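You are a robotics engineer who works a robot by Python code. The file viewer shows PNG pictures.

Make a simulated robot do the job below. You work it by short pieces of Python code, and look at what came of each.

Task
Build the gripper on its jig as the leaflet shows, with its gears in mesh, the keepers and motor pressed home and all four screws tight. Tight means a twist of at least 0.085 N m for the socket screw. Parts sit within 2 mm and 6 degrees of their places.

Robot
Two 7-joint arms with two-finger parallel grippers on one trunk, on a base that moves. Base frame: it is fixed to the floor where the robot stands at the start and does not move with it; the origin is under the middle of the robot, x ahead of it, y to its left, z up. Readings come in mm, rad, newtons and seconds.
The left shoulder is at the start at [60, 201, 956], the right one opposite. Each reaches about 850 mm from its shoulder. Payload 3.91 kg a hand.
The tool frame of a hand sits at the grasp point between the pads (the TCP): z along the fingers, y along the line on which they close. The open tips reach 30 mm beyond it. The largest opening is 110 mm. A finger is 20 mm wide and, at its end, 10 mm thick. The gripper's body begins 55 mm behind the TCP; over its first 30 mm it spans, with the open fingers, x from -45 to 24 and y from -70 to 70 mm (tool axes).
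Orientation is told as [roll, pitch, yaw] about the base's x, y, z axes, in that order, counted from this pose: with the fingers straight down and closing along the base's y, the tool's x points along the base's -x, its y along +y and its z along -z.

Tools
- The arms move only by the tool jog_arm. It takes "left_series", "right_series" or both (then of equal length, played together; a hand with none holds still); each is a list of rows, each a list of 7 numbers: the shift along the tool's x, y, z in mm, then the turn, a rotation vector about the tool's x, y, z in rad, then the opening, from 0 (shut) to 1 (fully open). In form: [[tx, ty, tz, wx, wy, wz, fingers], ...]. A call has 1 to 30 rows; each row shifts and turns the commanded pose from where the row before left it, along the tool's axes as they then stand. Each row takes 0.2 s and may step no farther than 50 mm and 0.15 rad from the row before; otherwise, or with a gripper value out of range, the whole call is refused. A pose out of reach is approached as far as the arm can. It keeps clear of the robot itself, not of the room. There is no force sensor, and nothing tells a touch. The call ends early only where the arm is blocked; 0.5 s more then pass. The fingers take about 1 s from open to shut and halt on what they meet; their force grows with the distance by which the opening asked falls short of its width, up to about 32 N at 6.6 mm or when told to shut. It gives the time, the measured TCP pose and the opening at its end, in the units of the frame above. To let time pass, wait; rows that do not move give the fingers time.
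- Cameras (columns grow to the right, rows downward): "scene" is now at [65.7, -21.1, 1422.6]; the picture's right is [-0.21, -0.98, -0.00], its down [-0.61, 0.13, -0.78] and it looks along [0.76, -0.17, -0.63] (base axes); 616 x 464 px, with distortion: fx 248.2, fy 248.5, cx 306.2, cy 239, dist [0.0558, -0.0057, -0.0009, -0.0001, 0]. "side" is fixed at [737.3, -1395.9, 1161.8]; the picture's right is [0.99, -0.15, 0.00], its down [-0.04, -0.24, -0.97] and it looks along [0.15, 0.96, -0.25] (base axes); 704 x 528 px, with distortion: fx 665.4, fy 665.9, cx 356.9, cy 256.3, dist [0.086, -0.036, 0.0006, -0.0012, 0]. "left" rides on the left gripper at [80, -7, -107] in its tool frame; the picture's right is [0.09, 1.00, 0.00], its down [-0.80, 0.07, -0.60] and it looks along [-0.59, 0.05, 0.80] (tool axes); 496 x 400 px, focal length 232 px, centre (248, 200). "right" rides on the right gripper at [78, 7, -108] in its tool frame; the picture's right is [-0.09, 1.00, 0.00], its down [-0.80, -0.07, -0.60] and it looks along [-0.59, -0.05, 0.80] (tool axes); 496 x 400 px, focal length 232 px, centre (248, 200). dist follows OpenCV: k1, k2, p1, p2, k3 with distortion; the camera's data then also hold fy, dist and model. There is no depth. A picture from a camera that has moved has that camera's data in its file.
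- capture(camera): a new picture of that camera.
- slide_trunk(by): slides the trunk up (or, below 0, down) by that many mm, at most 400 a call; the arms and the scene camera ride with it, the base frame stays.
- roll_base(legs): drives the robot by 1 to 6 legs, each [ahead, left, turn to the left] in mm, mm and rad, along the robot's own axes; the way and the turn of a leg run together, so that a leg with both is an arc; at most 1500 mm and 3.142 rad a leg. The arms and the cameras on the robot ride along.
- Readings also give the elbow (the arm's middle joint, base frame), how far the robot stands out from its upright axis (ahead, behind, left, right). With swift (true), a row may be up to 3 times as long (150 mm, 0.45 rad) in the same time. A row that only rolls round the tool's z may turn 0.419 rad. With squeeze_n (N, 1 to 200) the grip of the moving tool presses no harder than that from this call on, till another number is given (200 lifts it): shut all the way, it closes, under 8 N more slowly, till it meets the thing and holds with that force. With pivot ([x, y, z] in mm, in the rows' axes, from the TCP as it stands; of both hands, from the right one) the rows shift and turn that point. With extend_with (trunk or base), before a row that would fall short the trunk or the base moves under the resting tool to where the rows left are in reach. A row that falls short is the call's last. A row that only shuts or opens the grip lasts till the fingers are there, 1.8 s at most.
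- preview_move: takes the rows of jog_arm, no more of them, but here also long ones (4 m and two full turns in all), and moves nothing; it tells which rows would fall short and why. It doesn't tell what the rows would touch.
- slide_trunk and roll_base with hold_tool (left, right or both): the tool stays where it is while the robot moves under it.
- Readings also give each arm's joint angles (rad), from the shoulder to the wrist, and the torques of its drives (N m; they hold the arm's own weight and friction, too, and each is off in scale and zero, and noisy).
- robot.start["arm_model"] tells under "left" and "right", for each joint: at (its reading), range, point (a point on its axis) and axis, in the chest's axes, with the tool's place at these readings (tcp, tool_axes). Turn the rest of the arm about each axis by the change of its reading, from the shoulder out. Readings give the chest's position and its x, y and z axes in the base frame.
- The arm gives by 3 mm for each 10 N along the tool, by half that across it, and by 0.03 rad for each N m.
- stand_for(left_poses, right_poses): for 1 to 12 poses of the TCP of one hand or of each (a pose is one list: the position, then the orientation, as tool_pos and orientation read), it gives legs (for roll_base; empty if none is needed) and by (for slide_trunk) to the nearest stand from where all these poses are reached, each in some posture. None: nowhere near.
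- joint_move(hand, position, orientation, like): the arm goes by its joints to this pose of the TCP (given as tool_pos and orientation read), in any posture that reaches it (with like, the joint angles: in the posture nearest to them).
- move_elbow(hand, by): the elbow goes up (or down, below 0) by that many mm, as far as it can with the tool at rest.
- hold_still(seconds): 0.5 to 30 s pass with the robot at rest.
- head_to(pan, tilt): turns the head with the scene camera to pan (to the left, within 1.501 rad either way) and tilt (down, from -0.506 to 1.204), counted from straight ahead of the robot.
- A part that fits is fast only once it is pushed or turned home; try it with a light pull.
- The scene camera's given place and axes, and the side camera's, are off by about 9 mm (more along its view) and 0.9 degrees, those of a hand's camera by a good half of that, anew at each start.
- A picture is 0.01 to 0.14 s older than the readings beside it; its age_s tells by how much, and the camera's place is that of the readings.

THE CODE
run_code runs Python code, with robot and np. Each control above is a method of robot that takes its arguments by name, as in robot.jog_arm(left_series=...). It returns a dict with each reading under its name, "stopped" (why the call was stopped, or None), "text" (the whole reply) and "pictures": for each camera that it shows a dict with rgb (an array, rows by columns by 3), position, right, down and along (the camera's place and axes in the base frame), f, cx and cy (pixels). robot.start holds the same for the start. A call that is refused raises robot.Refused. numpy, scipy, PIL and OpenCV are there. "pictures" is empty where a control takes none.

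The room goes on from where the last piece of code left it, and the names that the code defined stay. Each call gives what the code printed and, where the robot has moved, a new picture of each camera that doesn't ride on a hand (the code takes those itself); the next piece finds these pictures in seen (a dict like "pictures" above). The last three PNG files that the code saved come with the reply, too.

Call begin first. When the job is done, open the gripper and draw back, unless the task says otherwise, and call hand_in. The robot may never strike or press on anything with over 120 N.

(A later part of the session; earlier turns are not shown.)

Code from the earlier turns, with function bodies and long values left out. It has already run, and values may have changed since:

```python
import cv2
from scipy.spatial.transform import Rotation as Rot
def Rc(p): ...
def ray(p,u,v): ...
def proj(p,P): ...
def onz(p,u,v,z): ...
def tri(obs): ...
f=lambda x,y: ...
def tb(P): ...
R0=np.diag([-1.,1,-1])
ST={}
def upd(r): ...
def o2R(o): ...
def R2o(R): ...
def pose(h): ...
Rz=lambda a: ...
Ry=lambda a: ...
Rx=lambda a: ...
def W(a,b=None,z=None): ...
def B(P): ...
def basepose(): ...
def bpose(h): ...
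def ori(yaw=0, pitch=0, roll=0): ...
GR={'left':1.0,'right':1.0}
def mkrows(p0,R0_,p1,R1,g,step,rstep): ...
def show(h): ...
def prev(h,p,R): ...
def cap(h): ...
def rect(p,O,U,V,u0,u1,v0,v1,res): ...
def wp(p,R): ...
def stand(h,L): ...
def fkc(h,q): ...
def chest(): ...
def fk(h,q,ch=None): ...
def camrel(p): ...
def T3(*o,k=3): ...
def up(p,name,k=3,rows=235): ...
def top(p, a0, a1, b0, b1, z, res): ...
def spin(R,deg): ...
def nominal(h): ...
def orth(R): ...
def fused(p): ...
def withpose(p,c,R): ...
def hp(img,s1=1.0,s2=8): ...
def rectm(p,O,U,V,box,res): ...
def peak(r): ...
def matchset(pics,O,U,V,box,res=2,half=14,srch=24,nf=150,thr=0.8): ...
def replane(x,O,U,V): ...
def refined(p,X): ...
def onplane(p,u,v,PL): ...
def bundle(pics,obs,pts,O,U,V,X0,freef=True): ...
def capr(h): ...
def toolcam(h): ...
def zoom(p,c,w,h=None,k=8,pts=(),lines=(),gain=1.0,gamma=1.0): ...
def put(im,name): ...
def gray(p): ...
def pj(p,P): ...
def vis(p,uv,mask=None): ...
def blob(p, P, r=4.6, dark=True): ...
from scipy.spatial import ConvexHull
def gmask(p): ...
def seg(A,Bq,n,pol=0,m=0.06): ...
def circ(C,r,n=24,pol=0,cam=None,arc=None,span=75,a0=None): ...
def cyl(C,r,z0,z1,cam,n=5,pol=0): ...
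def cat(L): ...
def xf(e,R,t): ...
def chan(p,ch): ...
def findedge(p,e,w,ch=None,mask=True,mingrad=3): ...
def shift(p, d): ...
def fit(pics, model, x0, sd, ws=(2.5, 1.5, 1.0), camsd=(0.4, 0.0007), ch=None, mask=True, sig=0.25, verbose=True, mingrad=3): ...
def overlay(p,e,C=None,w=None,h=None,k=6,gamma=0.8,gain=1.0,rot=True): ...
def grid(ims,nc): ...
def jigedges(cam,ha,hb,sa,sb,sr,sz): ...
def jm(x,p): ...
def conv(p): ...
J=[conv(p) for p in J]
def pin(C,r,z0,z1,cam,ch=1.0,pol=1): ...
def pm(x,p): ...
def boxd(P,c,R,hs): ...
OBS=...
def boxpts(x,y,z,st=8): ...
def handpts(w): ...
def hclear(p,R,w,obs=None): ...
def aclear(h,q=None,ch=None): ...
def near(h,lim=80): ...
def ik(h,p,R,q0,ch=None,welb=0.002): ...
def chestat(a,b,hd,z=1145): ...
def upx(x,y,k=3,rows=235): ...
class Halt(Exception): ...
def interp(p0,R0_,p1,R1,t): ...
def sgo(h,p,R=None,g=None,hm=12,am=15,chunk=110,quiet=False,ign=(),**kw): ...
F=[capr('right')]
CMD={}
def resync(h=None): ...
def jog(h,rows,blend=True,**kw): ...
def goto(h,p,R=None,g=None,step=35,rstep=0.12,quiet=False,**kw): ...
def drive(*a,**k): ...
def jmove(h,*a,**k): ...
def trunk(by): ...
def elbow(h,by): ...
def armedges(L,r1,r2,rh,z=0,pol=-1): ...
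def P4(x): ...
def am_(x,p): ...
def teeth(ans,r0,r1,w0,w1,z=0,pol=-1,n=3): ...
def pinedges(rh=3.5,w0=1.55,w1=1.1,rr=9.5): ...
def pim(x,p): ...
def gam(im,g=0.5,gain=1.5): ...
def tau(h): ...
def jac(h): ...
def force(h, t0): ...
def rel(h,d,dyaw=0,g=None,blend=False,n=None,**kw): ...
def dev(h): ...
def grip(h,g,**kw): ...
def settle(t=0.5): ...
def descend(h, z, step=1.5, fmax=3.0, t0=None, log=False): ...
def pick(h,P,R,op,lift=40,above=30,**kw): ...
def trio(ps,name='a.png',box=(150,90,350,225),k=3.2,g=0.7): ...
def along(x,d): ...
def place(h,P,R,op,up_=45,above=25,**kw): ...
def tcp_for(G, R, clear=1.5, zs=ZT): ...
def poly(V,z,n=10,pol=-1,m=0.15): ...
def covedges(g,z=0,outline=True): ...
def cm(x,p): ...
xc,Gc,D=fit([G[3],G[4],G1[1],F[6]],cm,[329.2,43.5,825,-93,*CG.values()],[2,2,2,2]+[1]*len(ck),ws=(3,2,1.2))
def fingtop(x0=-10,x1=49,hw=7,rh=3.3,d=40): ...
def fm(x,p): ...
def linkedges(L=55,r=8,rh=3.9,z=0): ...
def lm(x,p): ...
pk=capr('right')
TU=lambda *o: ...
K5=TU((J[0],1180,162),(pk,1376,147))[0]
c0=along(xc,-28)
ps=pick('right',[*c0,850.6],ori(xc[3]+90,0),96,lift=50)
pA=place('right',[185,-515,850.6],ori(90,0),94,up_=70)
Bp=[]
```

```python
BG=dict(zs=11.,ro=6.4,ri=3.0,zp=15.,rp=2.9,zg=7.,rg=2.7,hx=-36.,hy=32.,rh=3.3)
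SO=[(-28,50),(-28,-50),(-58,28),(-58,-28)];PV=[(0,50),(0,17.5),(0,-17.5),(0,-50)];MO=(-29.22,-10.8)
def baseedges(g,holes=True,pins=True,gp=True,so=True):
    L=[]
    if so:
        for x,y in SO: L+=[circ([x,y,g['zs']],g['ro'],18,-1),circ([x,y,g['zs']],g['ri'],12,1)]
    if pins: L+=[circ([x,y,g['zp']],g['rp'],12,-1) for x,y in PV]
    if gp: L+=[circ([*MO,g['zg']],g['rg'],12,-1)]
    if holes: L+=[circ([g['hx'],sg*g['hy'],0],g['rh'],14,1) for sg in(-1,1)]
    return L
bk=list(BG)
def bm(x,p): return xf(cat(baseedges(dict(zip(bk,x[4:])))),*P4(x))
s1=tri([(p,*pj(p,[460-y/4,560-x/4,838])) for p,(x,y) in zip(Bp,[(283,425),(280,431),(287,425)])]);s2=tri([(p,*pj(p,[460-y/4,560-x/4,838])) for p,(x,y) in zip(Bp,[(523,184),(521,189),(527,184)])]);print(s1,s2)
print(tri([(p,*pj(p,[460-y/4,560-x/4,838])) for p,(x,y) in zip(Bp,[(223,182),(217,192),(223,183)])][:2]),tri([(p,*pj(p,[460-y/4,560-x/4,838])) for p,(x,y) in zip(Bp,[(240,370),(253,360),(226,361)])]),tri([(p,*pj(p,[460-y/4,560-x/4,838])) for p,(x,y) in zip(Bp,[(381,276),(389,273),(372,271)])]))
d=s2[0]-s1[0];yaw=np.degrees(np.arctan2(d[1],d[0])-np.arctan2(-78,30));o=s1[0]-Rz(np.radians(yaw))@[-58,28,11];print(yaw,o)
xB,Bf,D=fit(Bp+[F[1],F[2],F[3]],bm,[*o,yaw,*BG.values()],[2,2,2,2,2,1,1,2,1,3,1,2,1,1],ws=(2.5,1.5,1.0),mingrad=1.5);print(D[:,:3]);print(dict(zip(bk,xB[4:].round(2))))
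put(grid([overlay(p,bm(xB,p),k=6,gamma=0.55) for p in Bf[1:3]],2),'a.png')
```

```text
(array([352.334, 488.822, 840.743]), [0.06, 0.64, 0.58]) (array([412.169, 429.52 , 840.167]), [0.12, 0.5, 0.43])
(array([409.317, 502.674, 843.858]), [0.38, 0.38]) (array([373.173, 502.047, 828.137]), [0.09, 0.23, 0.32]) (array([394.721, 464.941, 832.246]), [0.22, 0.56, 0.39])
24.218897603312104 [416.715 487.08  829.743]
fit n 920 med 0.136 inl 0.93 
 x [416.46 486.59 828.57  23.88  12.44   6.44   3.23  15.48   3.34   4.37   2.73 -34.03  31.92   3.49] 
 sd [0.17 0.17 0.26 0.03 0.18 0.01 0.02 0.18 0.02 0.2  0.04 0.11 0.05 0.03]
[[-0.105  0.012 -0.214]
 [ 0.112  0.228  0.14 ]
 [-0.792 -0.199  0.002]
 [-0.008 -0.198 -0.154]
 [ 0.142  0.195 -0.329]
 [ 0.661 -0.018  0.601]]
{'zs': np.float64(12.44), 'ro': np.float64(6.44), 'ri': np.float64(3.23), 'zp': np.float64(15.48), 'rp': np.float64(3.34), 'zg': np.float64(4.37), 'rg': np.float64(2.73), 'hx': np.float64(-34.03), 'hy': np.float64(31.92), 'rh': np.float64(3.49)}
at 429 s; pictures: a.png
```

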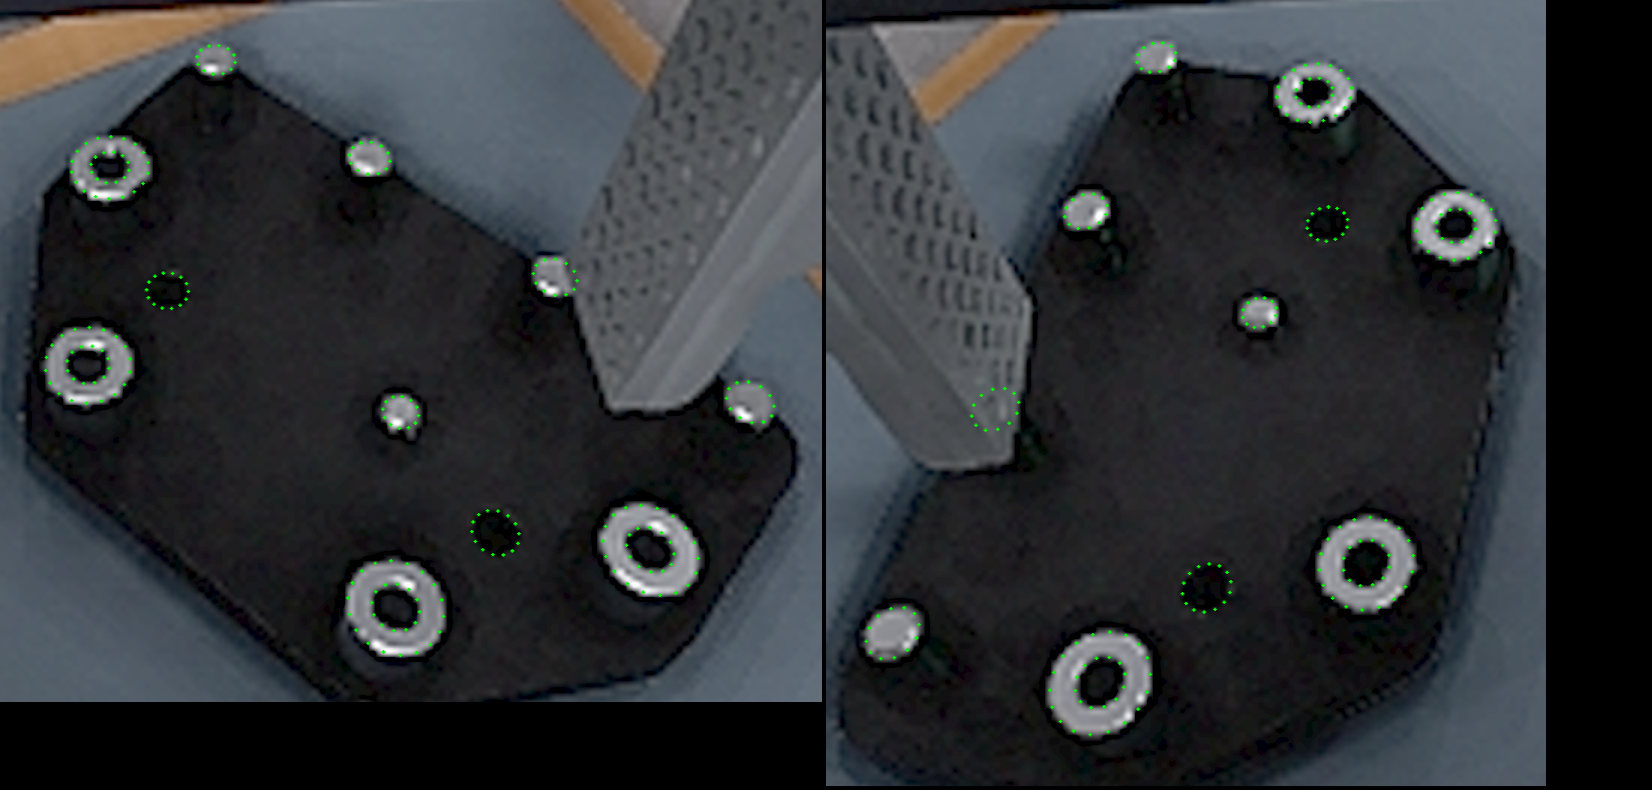

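```python
BG.update(zs=12.5,ro=6.44,ri=3.2,zp=15.5,rp=3.33,zg=4.4,rg=2.73,hx=-34.0,hy=32,rh=3.5)
so=Rz(np.radians(xB[3]))@[-58,28,0]+xB[:3];print(so)
sgo('right',[345,480,900],ori(10,0),g=0.3);elbow('right',40)
ps=pick('right',[so[0],so[1],860.5],ori(10,0),30,lift=0,above=35)
t0=tau('right');rel('right',[-70,-15,0],step=8);print(dev('right'));near('right')
grip('right',0.28);rel('right',[0,0,50]);grip('right',1.0)
Bp=[capr('right')]
sgo('right',[320,450,910],ori(70,0));Bp.append(capr('right'))
sgo('right',[320,460,905],ori(114,0));Bp.append(capr('right'))
def bm4(x,p): return xf(cat(baseedges(BG)),*P4(x))
xB2,Bf,D=fit(Bp,bm4,xB[:4]+[-70,-15,0,0],[3,3,0.3,3],ws=(4,2.5,1.5,1.0),mingrad=1.5)
put(grid([overlay(p,bm4(xB2,p),k=4,gamma=0.55) for p in Bf[:3]],3),'a.png')
```

```text
[352.091 488.715 828.569]
right p [345.04 479.54 899.4 ] yaw,pitch,roll [ 9.99 -0.17  0.11] w 33.1 q [1.225, 0.864, -0.23, 0.923, 0.115, 1.028, -0.005]
 arm {'leaflet': 78.9} hand {} elbow [  80.  433. 1270.] chest z 1145.6
width 12.6 f [ 1.   0.3 -0.8] dev [-0.   0.5 -0.7]
 arm {'leaflet': 51.4} hand {} elbow [  90.  440. 1233.] chest z 1145.5
[ 0.666 -0.313  0.3  ]
 arm {'leaflet': 45.1} hand {'leaflet': 69.8, 'leafsup': 71.9} elbow [  70.  437. 1294.] chest z 1145.5
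right p [320.03 449.64 909.2 ] yaw,pitch,roll [70.09 -0.17  0.11] w 110.2 q [1.382, 0.745, 0.024, 1.117, -0.108, 0.939, -0.981]
 arm {} hand {} elbow [  75.  390. 1301.] chest z 1145.1
right p [322.19 458.62 904.4 ] yaw,pitch,roll [114.15   0.06   0.29] w 110.2 q [1.445, 0.77, 0.176, 1.1, -0.248, 0.953, -1.658]
 arm {} hand {} elbow [  79.  375. 1294.] chest z 1145.1
fit n 604 med 0.126 inl 0.93 
 x [347.52 469.38 828.36  22.89] 
 sd [0.23 0.23 0.19 0.03]
at 449 s; pictures: scene, side, a.png
```

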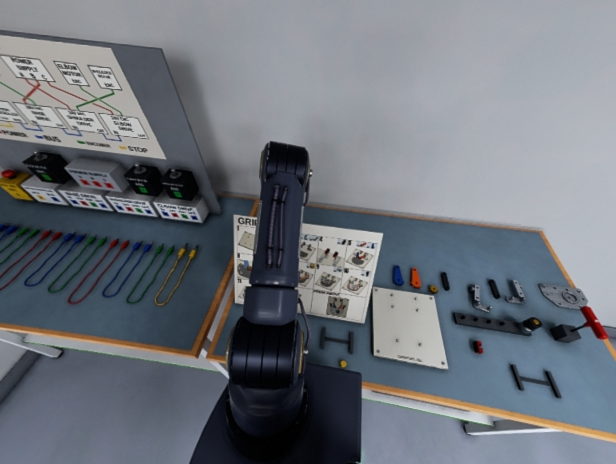

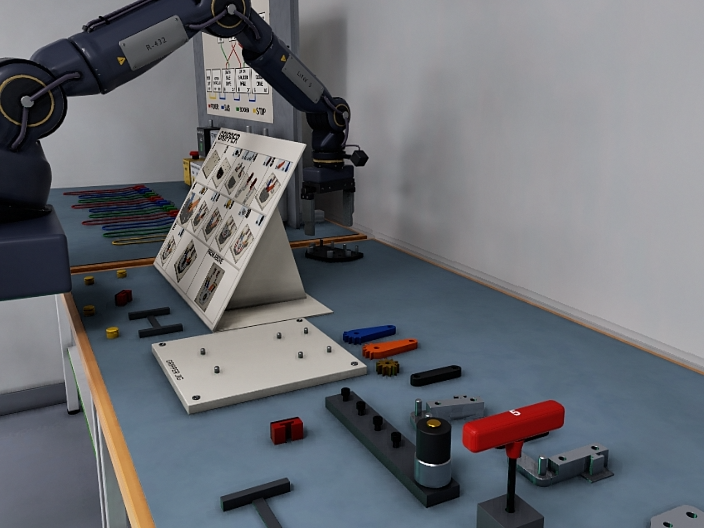

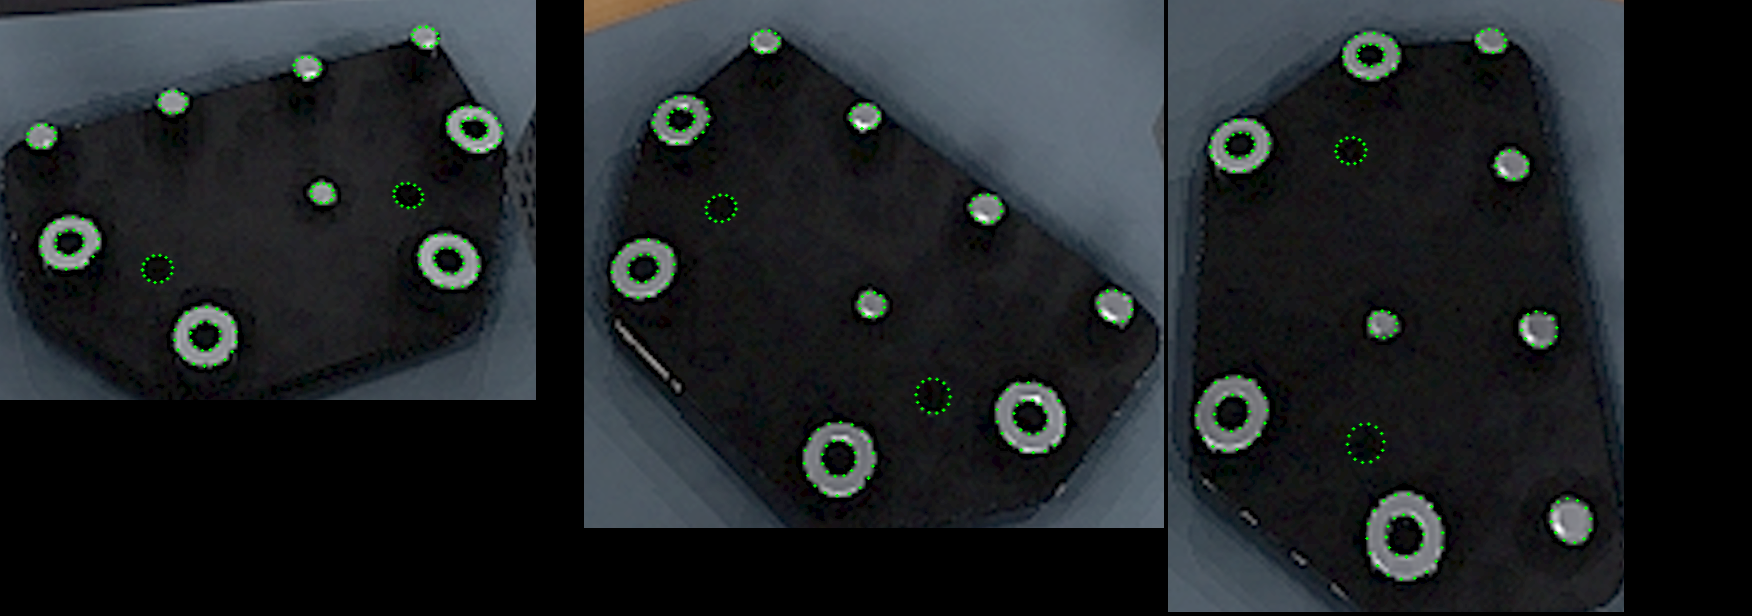

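```python
c0=along(xB2,-28)
ps=pick('right',[*c0,851.0],ori(xB2[3]+90,0),98,lift=60,above=40)
trio(ps,box=(110,40,390,225),k=2.3,g=0.55)
def intool(p):
    q=dict(p);q.update(toolcam(p['cam']));q['ftp']=np.zeros(3);q['ftR']=np.eye(3);return q
def P6(x,Rb): return Rb@Rot.from_rotvec(np.radians(x[3:6])).as_matrix(),np.array(x[:3])
def held(pics,edgef,Rb,t0,sd=(2,2,0.8,1,1,2),**kw):
    # pose of a held part in the tool frame; Rb: first guess of its rotation
    T=[intool(p) for p in pics]
    def m(x,p):
        R,t=P6(x,Rb);return xf(cat(edgef((p['position']-t)@R)),R,t)
    x,Tf,_=fit(T,m,[*t0,0,0,0],sd,camsd=None,**kw)
    return P6(x,Rb),overlay(Tf[-1],m(x,Tf[-1]),k=kw.get('k',5),gamma=0.6)
def guess(p,x):
    R,t=P4(x);return p['ftR'].T@R,(t-p['ftp'])@p['ftR']
(HR,Ht),im=held([ps[2]],lambda c:baseedges(BG),*guess(ps[0],xB2),mingrad=1.5);put(im,'b.png');print(HR,Ht)
```

```text
width 79.6 f [ 0.8  0.3 -0.5] dev [ 0.1 -1.   0.3]
 arm {'leaflet': 53.2} hand {} elbow [  95.  379. 1258.] chest z 1145.1
lifted, width 79.6
fit n 155 med 0.161 inl 0.84 
 x [  0.05 -28.05  22.87   0.19  -0.13   0.01] 
 sd [0.06 0.03 0.11 0.11 0.12 0.04]
[[-0.002 -1.     0.004]
 [-1.     0.002  0.005]
 [-0.005 -0.004 -1.   ]] [  0.051 -28.051  22.866]
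at 456 s; pictures: scene, side, a.png, b.png
```

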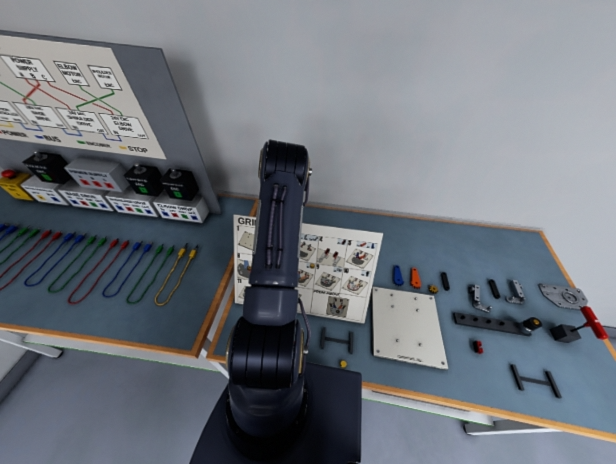

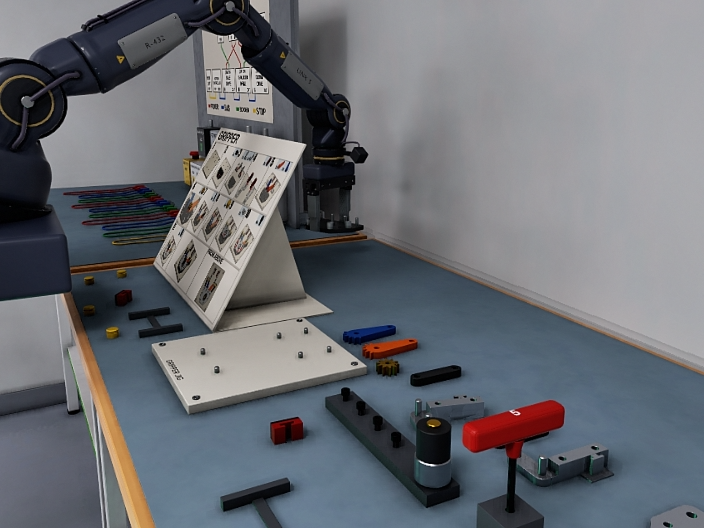

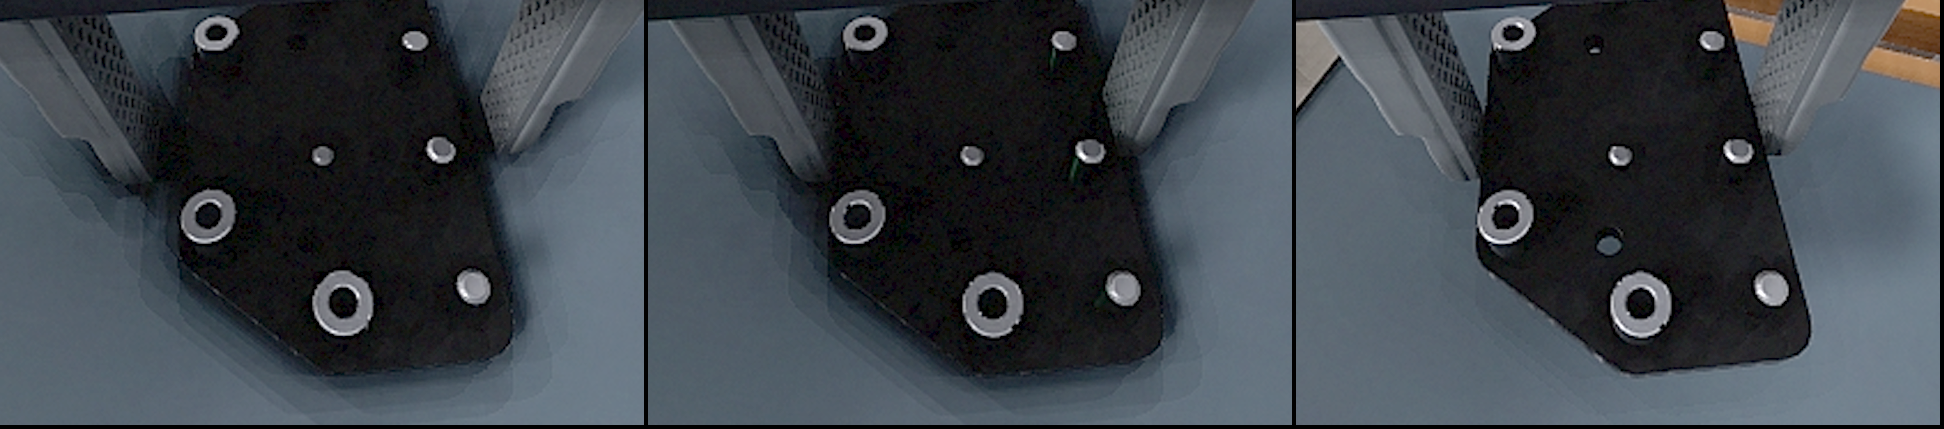

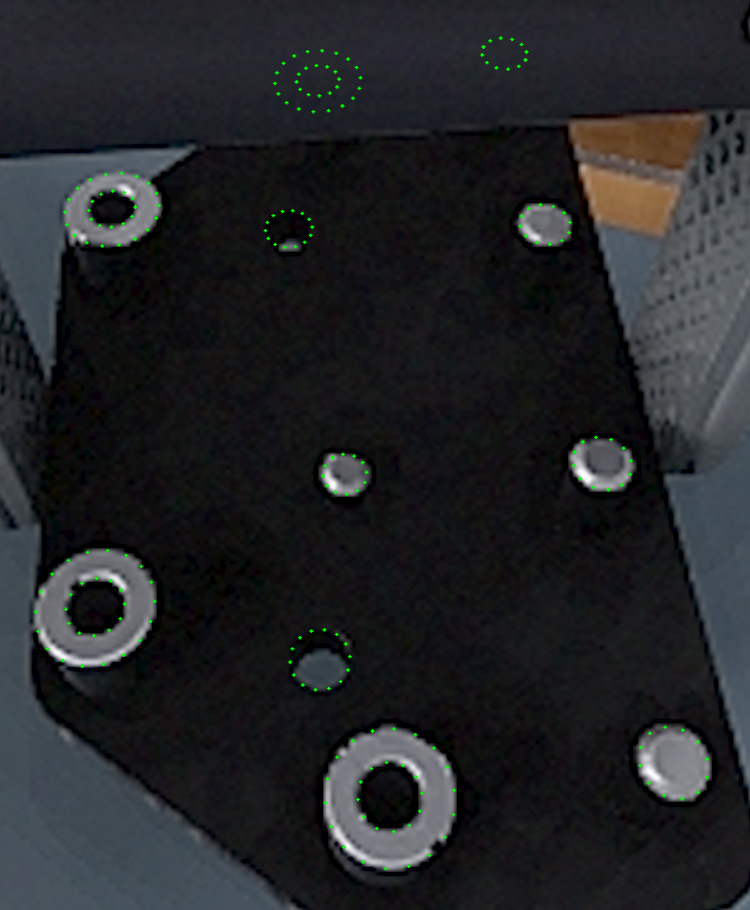

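```python
sgo('right',[300,330,960],ori(100,0))
drive(-430,-80,np.pi/2);show('right');near('right')
sgo('right',[150,-80,1010],ori(100,0))
drive(-560,-80,np.pi/2)
sgo('right',[-150,80,1080],ori(140,0))
sgo('right',[-260,240,1120],ori(180,0));print(ST['stands out'])
drive(-560,-30,0)
show('right');show('left');upd(robot.head_to(pan=0,tilt=0.95))
```

```text
right p [300.6  330.43 960.1 ] yaw,pitch,roll [100.17  -0.17   0.06] w 79.6 q [1.7, 0.571, 0.159, 1.286, -0.103, 0.939, -1.721]
 arm {} hand {} elbow [  49.  323. 1349.] chest z 1145.0
base [-430.432  -82.607    1.565]
right p [292.8  -40.55 961.5 ] yaw,pitch,roll [100.51  -0.23  -0.06] w 79.6 q [1.7, 0.571, 0.159, 1.285, -0.101, 0.941, -1.723]
 arm {} hand {} elbow [  39.  -50. 1347.] chest z 1144.9
right p [ 149.06  -80.09 1008.7 ] yaw,pitch,roll [100.    -0.11   0.  ] w 79.6 q [1.874, 0.168, 0.157, 1.866, 0.037, 0.764, -1.925]
 arm {} hand {} elbow [ -63.  -43. 1437.] chest z 1145.1
base [-554.389  -80.47     1.569]
right p [-148.83   79.55 1080.6 ] yaw,pitch,roll [140.22   0.11   0.34] w 79.6 q [1.573, -0.379, 0.438, 2.281, 0.016, 0.892, -2.021]
 arm {} hand {} elbow [-367.  -25. 1482.] chest z 1144.8
right p [-261.26  241.2  1119.7 ] yaw,pitch,roll [179.82  -0.23  -0.17] w 79.6 q [1.503, -0.215, 1.239, 2.073, -0.157, 1.045, -1.756]
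 arm {} hand {} elbow [-313.  -26. 1481.] chest z 1145.4
[396.0, 287.0, 399.0, 402.0]
base [-565.112  -32.572   -0.004]
right p [-244.18 -333.58 1118.4 ] yaw,pitch,roll [89.92 -0.17 -0.17] w 79.6 q [1.501, -0.213, 1.236, 2.073, -0.159, 1.047, -1.765]
left p [-214.01  244.33 1236.  ] yaw,pitch,roll [-0.27  0.23  0.  ] w 110.0 q [-0.691, -0.07, -0.553, 1.737, -0.386, 1.515, 0.171]
at 477 s; pictures: scene, side
```

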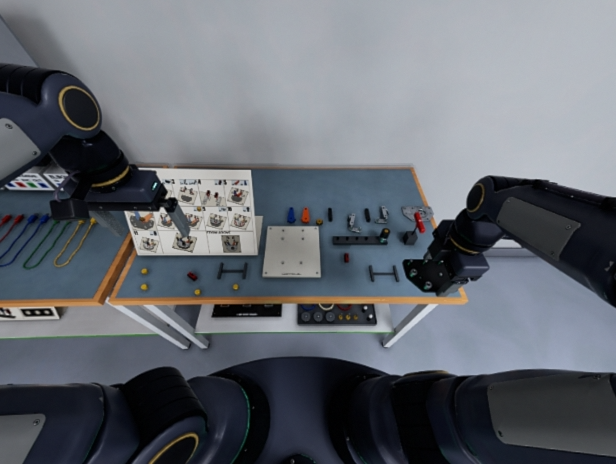

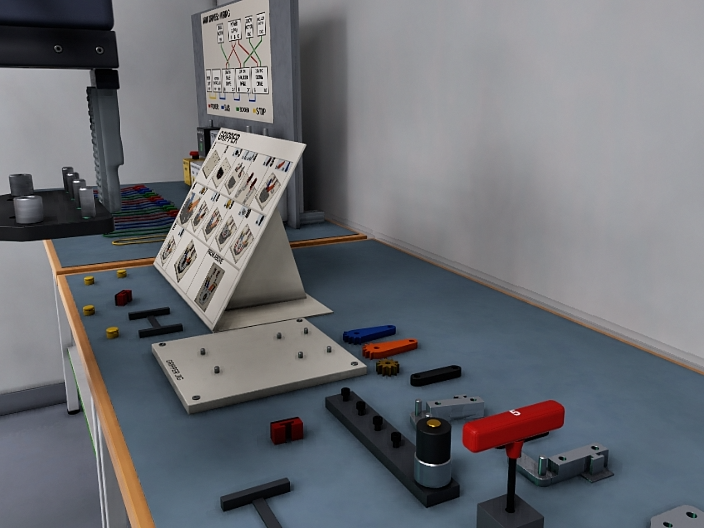

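```python
drive(-450,-20,0);trunk(-100);show('right');show('left')
def toolfor(xt,H):
    R,t=P4(xt);Rt=R@H[0].T;return t-Rt@H[1],Rt
H=(HR,Ht)
P,R=toolfor([-25,0.1,852,0],H);print(P,Rot.from_matrix(R@R0.T).as_euler('ZYX',degrees=True))
sgo('right',[-90,-120,980],R);elbow('right',60)
sgo('right',P+[0,0,25],R);sgo('right',P,R)
pa=capr('right');up(pa,'a.png')
```

```text
base [-446.276  -17.907   -0.008]
right p [-127.22 -320.08 1020.2 ] yaw,pitch,roll [90.14 -0.17 -0.17] w 79.6 q [1.501, -0.211, 1.237, 2.073, -0.162, 1.047, -1.761]
left p [ -96.75  258.69 1137.1 ] yaw,pitch,roll [-0.04  0.4   0.  ] w 110.0 q [-0.679, -0.07, -0.541, 1.735, -0.384, 1.515, 0.169]
[-52.939   0.282 875.003] [89.905  0.209  0.279]
right p [ -89.2  -120.61  979.6 ] yaw,pitch,roll [90.03 -0.17  0.4 ] w 79.6 q [1.859, -0.585, 2.063, 2.016, 0.211, 0.937, -1.452]
 arm {} hand {} elbow [-337. -148. 1369.] chest z 1046.5
right p [-53.2   -0.74 899.9 ] yaw,pitch,roll [90.2  -0.17  0.34] w 79.6 q [1.899, -1.038, 2.208, 1.791, 0.618, 0.899, -1.489]
 arm {} hand {} elbow [-294.  -21. 1300.] chest z 1045.9
right p [-53.74  -0.45 873.7 ] yaw,pitch,roll [90.03 -0.23  0.57] w 79.6 q [1.915, -1.108, 2.213, 1.801, 0.703, 0.86, -1.55]
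 arm {} hand {} elbow [-288.   -3. 1288.] chest z 1046.2
at 487 s; pictures: scene, side, a.png
```

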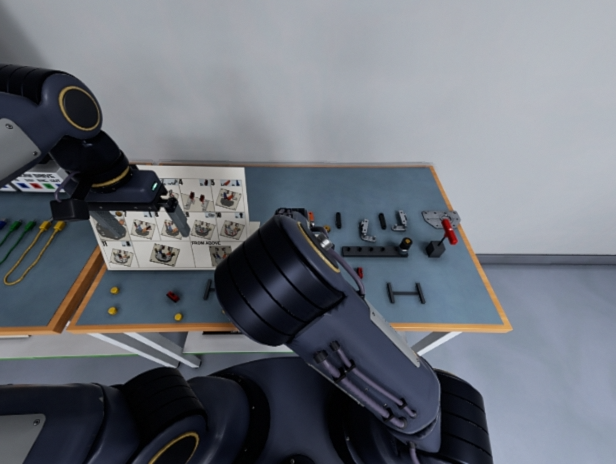

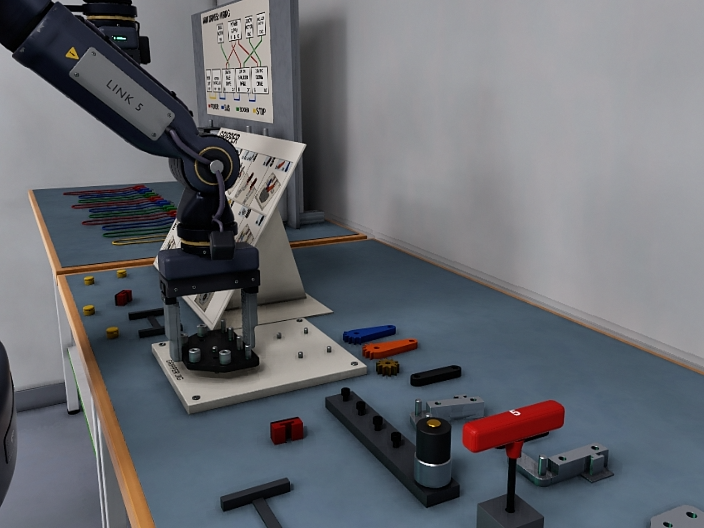

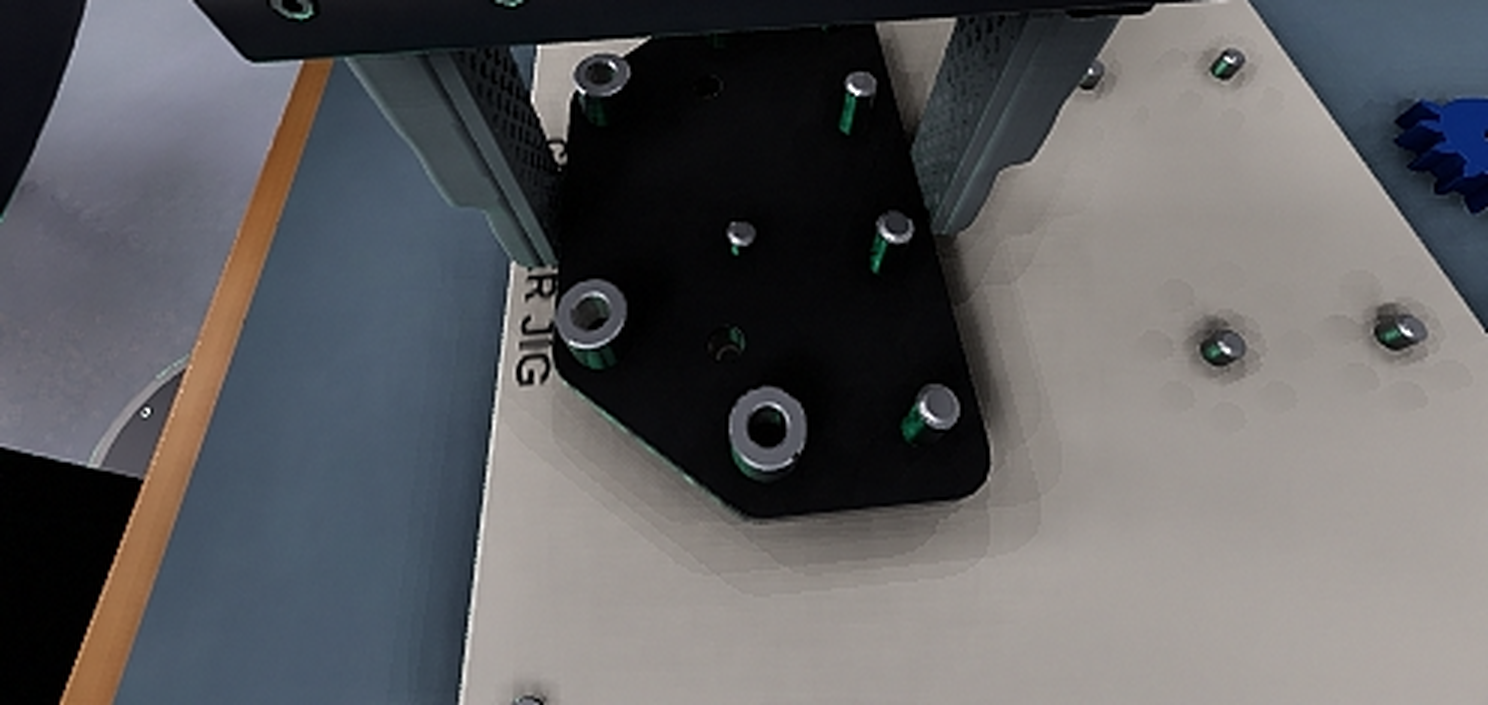

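```python
JP=[(-58.95,32.1),(-58.95,-31.9),(47.35,38.1),(47.35,-37.9),(87.45,38.1),(87.45,-37.9)]
STATIC={'jig':lambda cam:[xf(e,np.eye(3),np.array([0,0,831.69])) for e in jigedges(cam-[0,0,831.69],110.04,99.82,98.16,87.92,4.6,1.8)]}
for i,c in enumerate(JP): STATIC['jp%d'%i]=lambda cam,c=c:[pin(c,2.91,832,839.85,cam)]
HIDE={}
def hullmask(p,Ps,m=None,pad=2):
    m=(gmask(p) if m is None else m).copy()
    for P in Ps:
        uv=pj(p,P);k=np.zeros_like(m);cv2.fillConvexPoly(k,np.round(uv[ConvexHull(uv).vertices]).astype(np.int32),255)
        m[cv2.dilate(k,np.ones((2*pad+1,2*pad+1),np.uint8))>0]=0
    return m
def prism(V,z0,z1): return np.array([[x,y,z] for x,y in V for z in(z0,z1)],float)
OUT=[(12,-62),(12,62),(-33,62),(-68,34),(-68,-34),(-33,-62)]
def locate(p,hide=(),keys=None,camsd=(0.6,0.001),ws=(2.5,1.5,1.0),verbose=True):
    keys=keys or list(STATIC)
    m=hullmask(p,hide)
    def mod(x,q): return cat([e for k in keys for e in STATIC[k](q['position'])])
    x,(q,),D=fit([p],mod,[0.],[1e-6],ws=ws,camsd=camsd,mask=m,verbose=False)
    e=mod(0,q);qq,nn,ok,st=findedge(q,e,1.0,None,m);r=((pj(q,e[0])-qq)*nn).sum(1)[ok]
    if verbose: print(' located: n',ok.sum(),'med',round(float(np.median(abs(r))),2),'shift',D[0,:3].round(2),(D[0,3:]*1e3).round(1))
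    q['_e']=tuple(a[ok] for a in e);return q
def partpose(q,H):
    R=q['ftR']@H[0];t=q['ftp']+q['ftR']@H[1];e=Rot.from_matrix(R).as_euler('ZYX',degrees=True);return t,e,R
def inworld(p,H,P): return (np.asarray(P)@H[0].T+H[1])@p['ftR'].T+p['ftp']
H,im=held([pa],lambda c:baseedges(BG),*H,mingrad=1.5)
q=locate(pa,[inworld(pa,H,prism(OUT,-8,16))]);print(partpose(q,H)[:2],CMD['right'][0],q['ftp'])
put(overlay(q,cat([q['_e'],xf(cat(baseedges(BG)),partpose(q,H)[2],partpose(q,H)[0])]),k=3.5),'a.png')
```

```text
fit n 156 med 0.215 inl 0.74 
 x [  0.05 -28.04  22.74   0.09  -0.04   0.03] 
 sd [0.07 0.04 0.11 0.11 0.13 0.04]
 located: n 100 med 0.1 shift [ 0.23 -0.29  1.43] [-0.3 -0.2 -1. ]
(array([-25.605,  -0.605, 852.058]), array([0.146, 0.187, 0.079])) [-53.073   0.159 874.786] [-53.447  -0.473 875.044]
at 487 s; pictures: a.png
```

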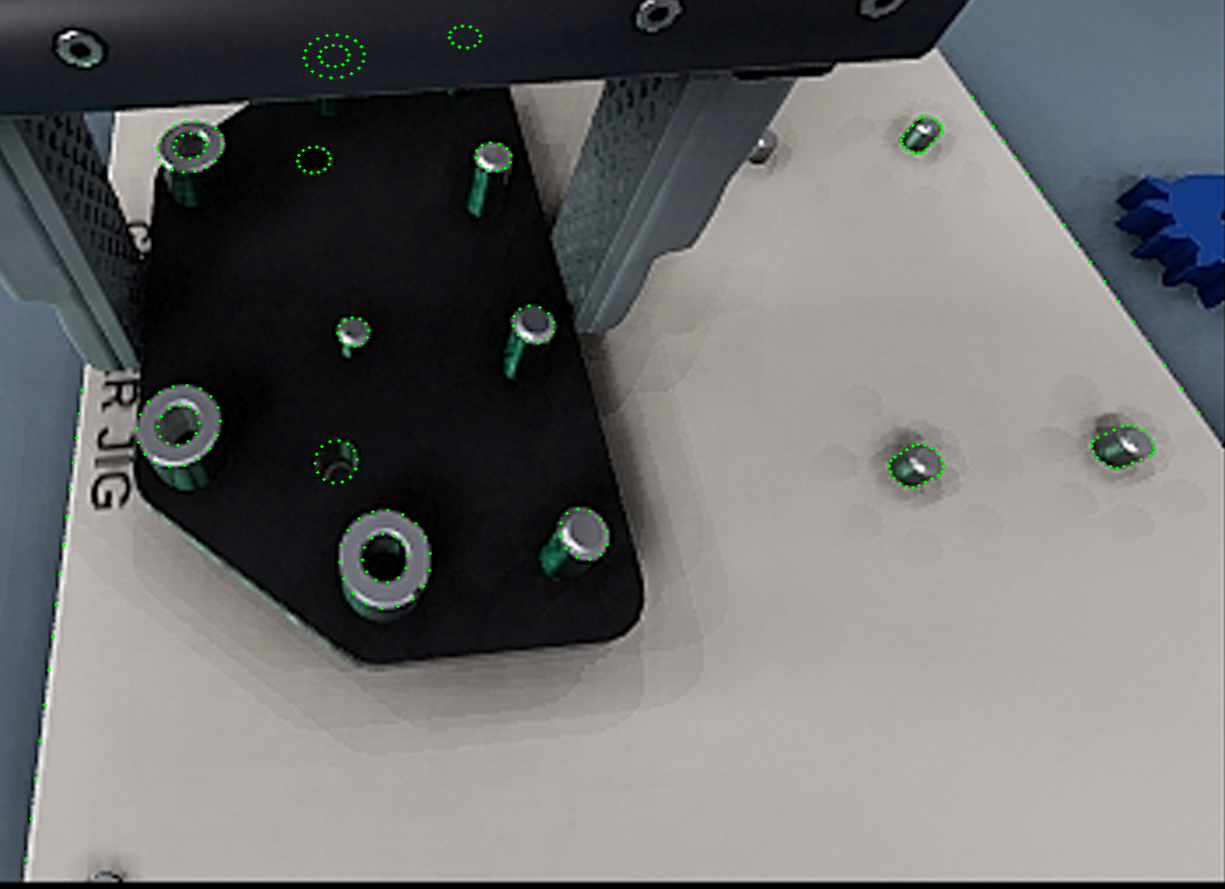

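```python
def align(h,H,xt,hide,ref=(0,0,0),n=3,tol=0.25,level=False,keys=None,dz=False):
    # servo the held part's point 'ref' and its yaw onto the target pose xt
    Rt,tt=P4(xt);ref=np.array(ref,float)
    for i in range(n):
        p=capr(h);q=locate(p,[inworld(p,H,P) for P in hide],keys,verbose=False);t,e,R=partpose(q,H)
        d=(tt+Rt@ref)-(t+R@ref);dy=(xt[3]-e[0]+180)%360-180
        print(' off',d.round(2),'yaw',round(dy,2),'tilt',e[1:].round(2),'n',len(q['_e'][0]),'cam-cmd',(q['ftp']-CMD[h][0]).round(2))
        if (np.linalg.norm(d[:2])<tol and abs(dy)<0.25) or i==n-1: break
        dR=Rt@R.T if level else Rz(np.radians(dy));c=t+R@ref
        if not dz: d[2]=0
        p0,R0_,_=CMD[h];p1=p0+d+(dR-np.eye(3))@(q['ftp']-c)
        jog(h,mkrows(p0,R0_,p1,dR@R0_,GR[h],10,0.05),blend=False)
    return q,t+R@ref
hideB=[prism(OUT,-8,16)]
q,c=align('right',H,[-24.95,0.1,852,0],hideB,ref=(-34,0,0))
z0=CMD['right'][0][2]-(c[2]-840);print('seat at cmd z',z0)
descend('right',z0-1.0,step=1.0,fmax=3,log=True)
pa=capr('right');up(pa,'a.png')
```

```text
off [ 0.65  0.79 -0.17] yaw -0.15 tilt [0.19 0.08] n 100 cam-cmd [-0.37 -0.63  0.26]
 off [ 0.05 -0.47 -1.15] yaw 0.38 tilt [0.28 0.08] n 100 cam-cmd [-0.39 -0.2   1.23]
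 off [ 0.65 -0.17 -0.61] yaw -0.17 tilt [-0.21  0.03] n 101 cam-cmd [-1.23  0.01  0.75]
seat at cmd z 862.1728185878891
  z 873.79 dev [0.  1.  0.7] f [-0.6 -0.5  2. ]
  z 872.79 dev [-0.   0.9  1.7] f [-0.2 -0.3  1.2]
  z 871.79 dev [-0.8  0.3  0.6] f [-0.6 -0.4  2.1]
  z 870.79 dev [-0.8  0.3  1.5] f [-1.  -0.6  4.2]
contact at cmd z 870.79 [-1.  -0.6  4.2]
at 489 s; pictures: scene, side, a.png
```

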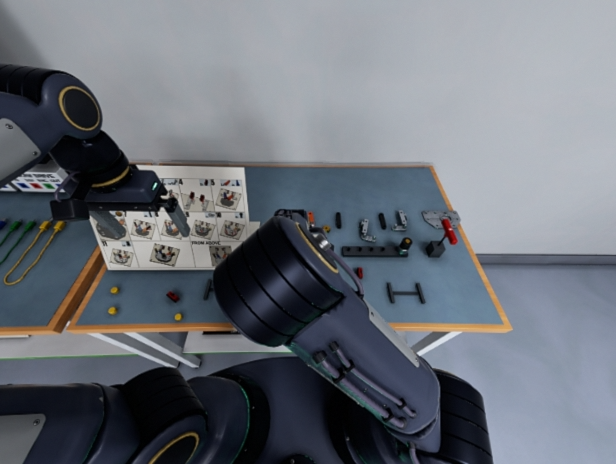

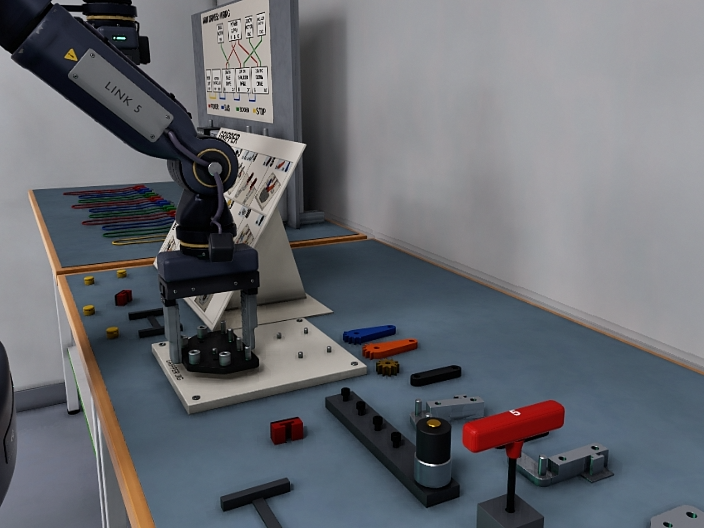

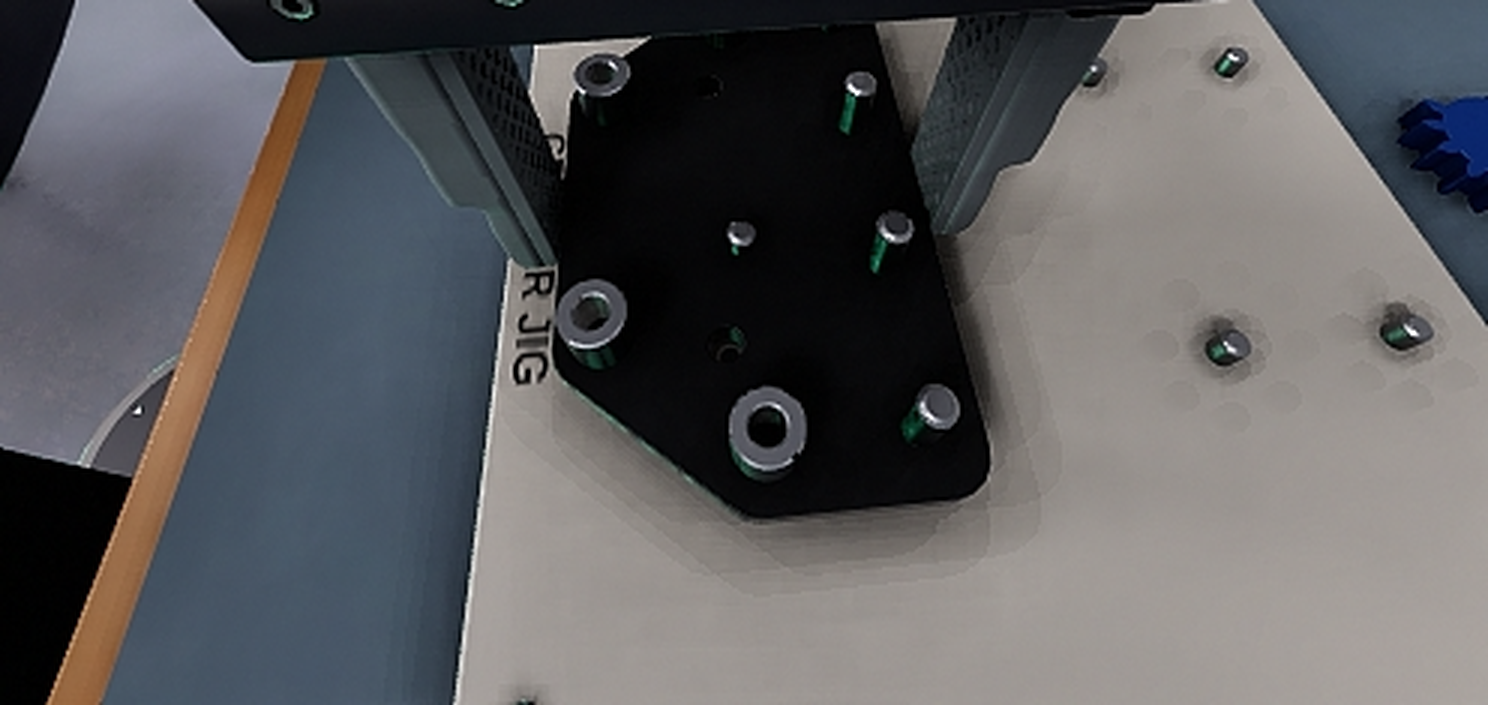

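```python
def probe(h='right',t0=None):
    p=capr(h);q=locate(p,[inworld(p,H,P) for P in hideB],verbose=False)
    dR=Rot.from_matrix(q['ftR']@CMD[h][1].T).as_rotvec()
    print(round(ST['time_s'],1),'cmd',CMD[h][0].round(2),'vis-cmd',(q['ftp']-CMD[h][0]).round(2),(dR*1e3).round(1),'read-cmd',(p['ftp']-CMD[h][0]).round(1),'f',force(h,t0).round(1) if t0 is not None else '',tau(h))
t0=tau('right');probe(t0=t0);settle(1);probe(t0=t0)
rel('right',[0,0,10]);t0=tau('right');probe(t0=t0);settle(1);probe(t0=t0)
for d in [(0,0,-1)]*4+[(0.5,0,0)]*3+[(-0.5,0,0)]*3+[(0,0.5,0)]*2+[(0,-0.5,0)]*2:
    rel('right',d);settle();probe(t0=t0)
```

```text
489.3 cmd [-52.36   0.5  870.79] vis-cmd [-1.43 -0.62  2.15] [-0.3 -3.5 -2.4] read-cmd [-0.7  0.4  2.2] f [-0. -0. -0.] [-3.4  12.74 -3.32 -3.68  0.06 -0.04 -0.06]
490.3 cmd [-52.36   0.5  870.79] vis-cmd [-1.5  -0.65  1.74] [-0.6 -3.3 -2.8] read-cmd [-0.8  0.3  1.9] f [ 0.4 -0.1 -2.6] [-3.95 13.53 -3.49 -4.05  0.01  0.   -0.03]
491.1 cmd [-52.36   0.5  880.79] vis-cmd [-1.21 -0.16  1.38] [-0.8 -3.3 -3. ] read-cmd [-0.7 -0.1  1. ] f [-0. -0. -0.] [-4.33 12.96 -3.56 -3.97  0.06 -0.09  0.01]
492.1 cmd [-52.36   0.5  880.79] vis-cmd [-1.46 -0.11  1.14] [-0.7 -3.4 -2.8] read-cmd [-0.9 -0.1  0.8] f [ 0.2  0.8 -1.1] [-3.78 13.23 -3.9  -4.06 -0.02  0.03 -0.04]
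493.1 cmd [-52.36   0.5  879.79] vis-cmd [-0.68 -0.28  1.46] [-1.1 -3.7 -2.8] read-cmd [-0.2 -0.2  1.1] f [-0.1  0.4  0.8] [-3.64 12.89 -3.46 -3.88  0.02 -0.05 -0.05]
494.1 cmd [-52.36   0.5  878.79] vis-cmd [-0.87 -0.59  0.88] [-0.6 -3.7 -2.5] read-cmd [ 0.6 -0.1  0.4] f [ 0.3  0.5 -1.2] [-3.86 13.56 -3.64 -4.06  0.    0.02 -0.03]
495.3 cmd [-52.36   0.5  877.79] vis-cmd [-1.07  0.17  1.09] [-0.4 -3.5 -3. ] read-cmd [-0.7  1.   1.3] f [ 0.3  0.5 -0.7] [-3.96 13.25 -3.6  -4.   -0.04  0.   -0.03]
496.3 cmd [-52.36   0.5  876.79] vis-cmd [-1.29 -0.    0.7 ] [-1.1 -3.6 -3. ] read-cmd [-0.9  1.1 -0. ] f [ 0.4  0.5 -1.1] [-3.92 13.56 -3.61 -3.94 -0.01  0.03 -0.02]
497.1 cmd [-51.86   0.5  876.79] vis-cmd [-0.88 -0.2   1.4 ] [-0.9 -3.5 -2.8] read-cmd [-0.5  0.   0.8] f [ 0.3  0.4 -0.6] [-3.9  13.3  -3.56 -3.99  0.    0.01  0.  ]
497.9 cmd [-51.36   0.5  876.79] vis-cmd [-1.4  -0.23  1.34] [-1.  -3.5 -2.5] read-cmd [-1.   0.   0.8] f [ 0.2  0.5 -0.8] [-3.87 13.25 -3.67 -4.09 -0.01  0.01 -0.02]
498.8 cmd [-50.86   0.5  876.79] vis-cmd [-1.   -0.34  0.89] [-0.4 -3.4 -2.7] read-cmd [-0.5  0.1  1.2] f [ 0.4  0.6 -1. ] [-3.96 13.37 -3.63 -3.97 -0.04  0.03 -0.05]
499.6 cmd [-51.36   0.5  876.79] vis-cmd [-0.49 -0.31  0.92] [-0.5 -3.4 -2.7] read-cmd [0.1 0.2 1.2] f [ 0.3  0.6 -1.1] [-3.99 13.34 -3.72 -4.05 -0.03  0.02 -0.01]
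500.4 cmd [-51.86   0.5  876.79] vis-cmd [ 0.   -0.36  0.92] [-0.4 -3.5 -2.6] read-cmd [0.6 0.2 1.2] f [ 0.3  0.5 -1. ] [-3.91 13.33 -3.66 -4.09 -0.03  0.03 -0.04]
501.4 cmd [-52.36   0.5  876.79] vis-cmd [-0.8   0.43  1.22] [-0.  -3.3 -2.5] read-cmd [-0.   1.1 -0.1] f [0.1 0.4 0.2] [-3.94 13.06 -3.53 -3.8   0.01 -0.05 -0.05]
502.1 cmd [-52.36   1.   876.79] vis-cmd [-0.81 -0.09  1.15] [-0.3 -3.2 -2.5] read-cmd [-0.1  0.6 -0.1] f [ 0.3  0.4 -1. ] [-4.01 13.35 -3.62 -4.11 -0.01  0.01  0.  ]
503.2 cmd [-52.36   1.5  876.79] vis-cmd [-0.97  0.27  1.75] [-0.4 -3.9 -2.7] read-cmd [-0.2  0.   0.6] f [-0.1  0.3  1.3] [-3.52 12.85 -3.37 -3.74  0.06 -0.07 -0.05]
504.0 cmd [-52.36   1.   876.79] vis-cmd [-1.11  0.6   1.4 ] [-0.7 -3.5 -2.7] read-cmd [-0.3  0.4  0.2] f [ 0.3  0.4 -0.8] [-4.05 13.25 -3.68 -3.94  0.02  0.01 -0.03]
504.9 cmd [-52.36   0.5  876.79] vis-cmd [-1.23  0.02  1.02] [-0.7 -3.5 -2.9] read-cmd [0.1 1.4 0.5] f [ 0.3  0.5 -1. ] [-4.05 13.15 -3.71 -4.13 -0.04  0.02 -0.02]
at 505 s; pictures: scene, side
```

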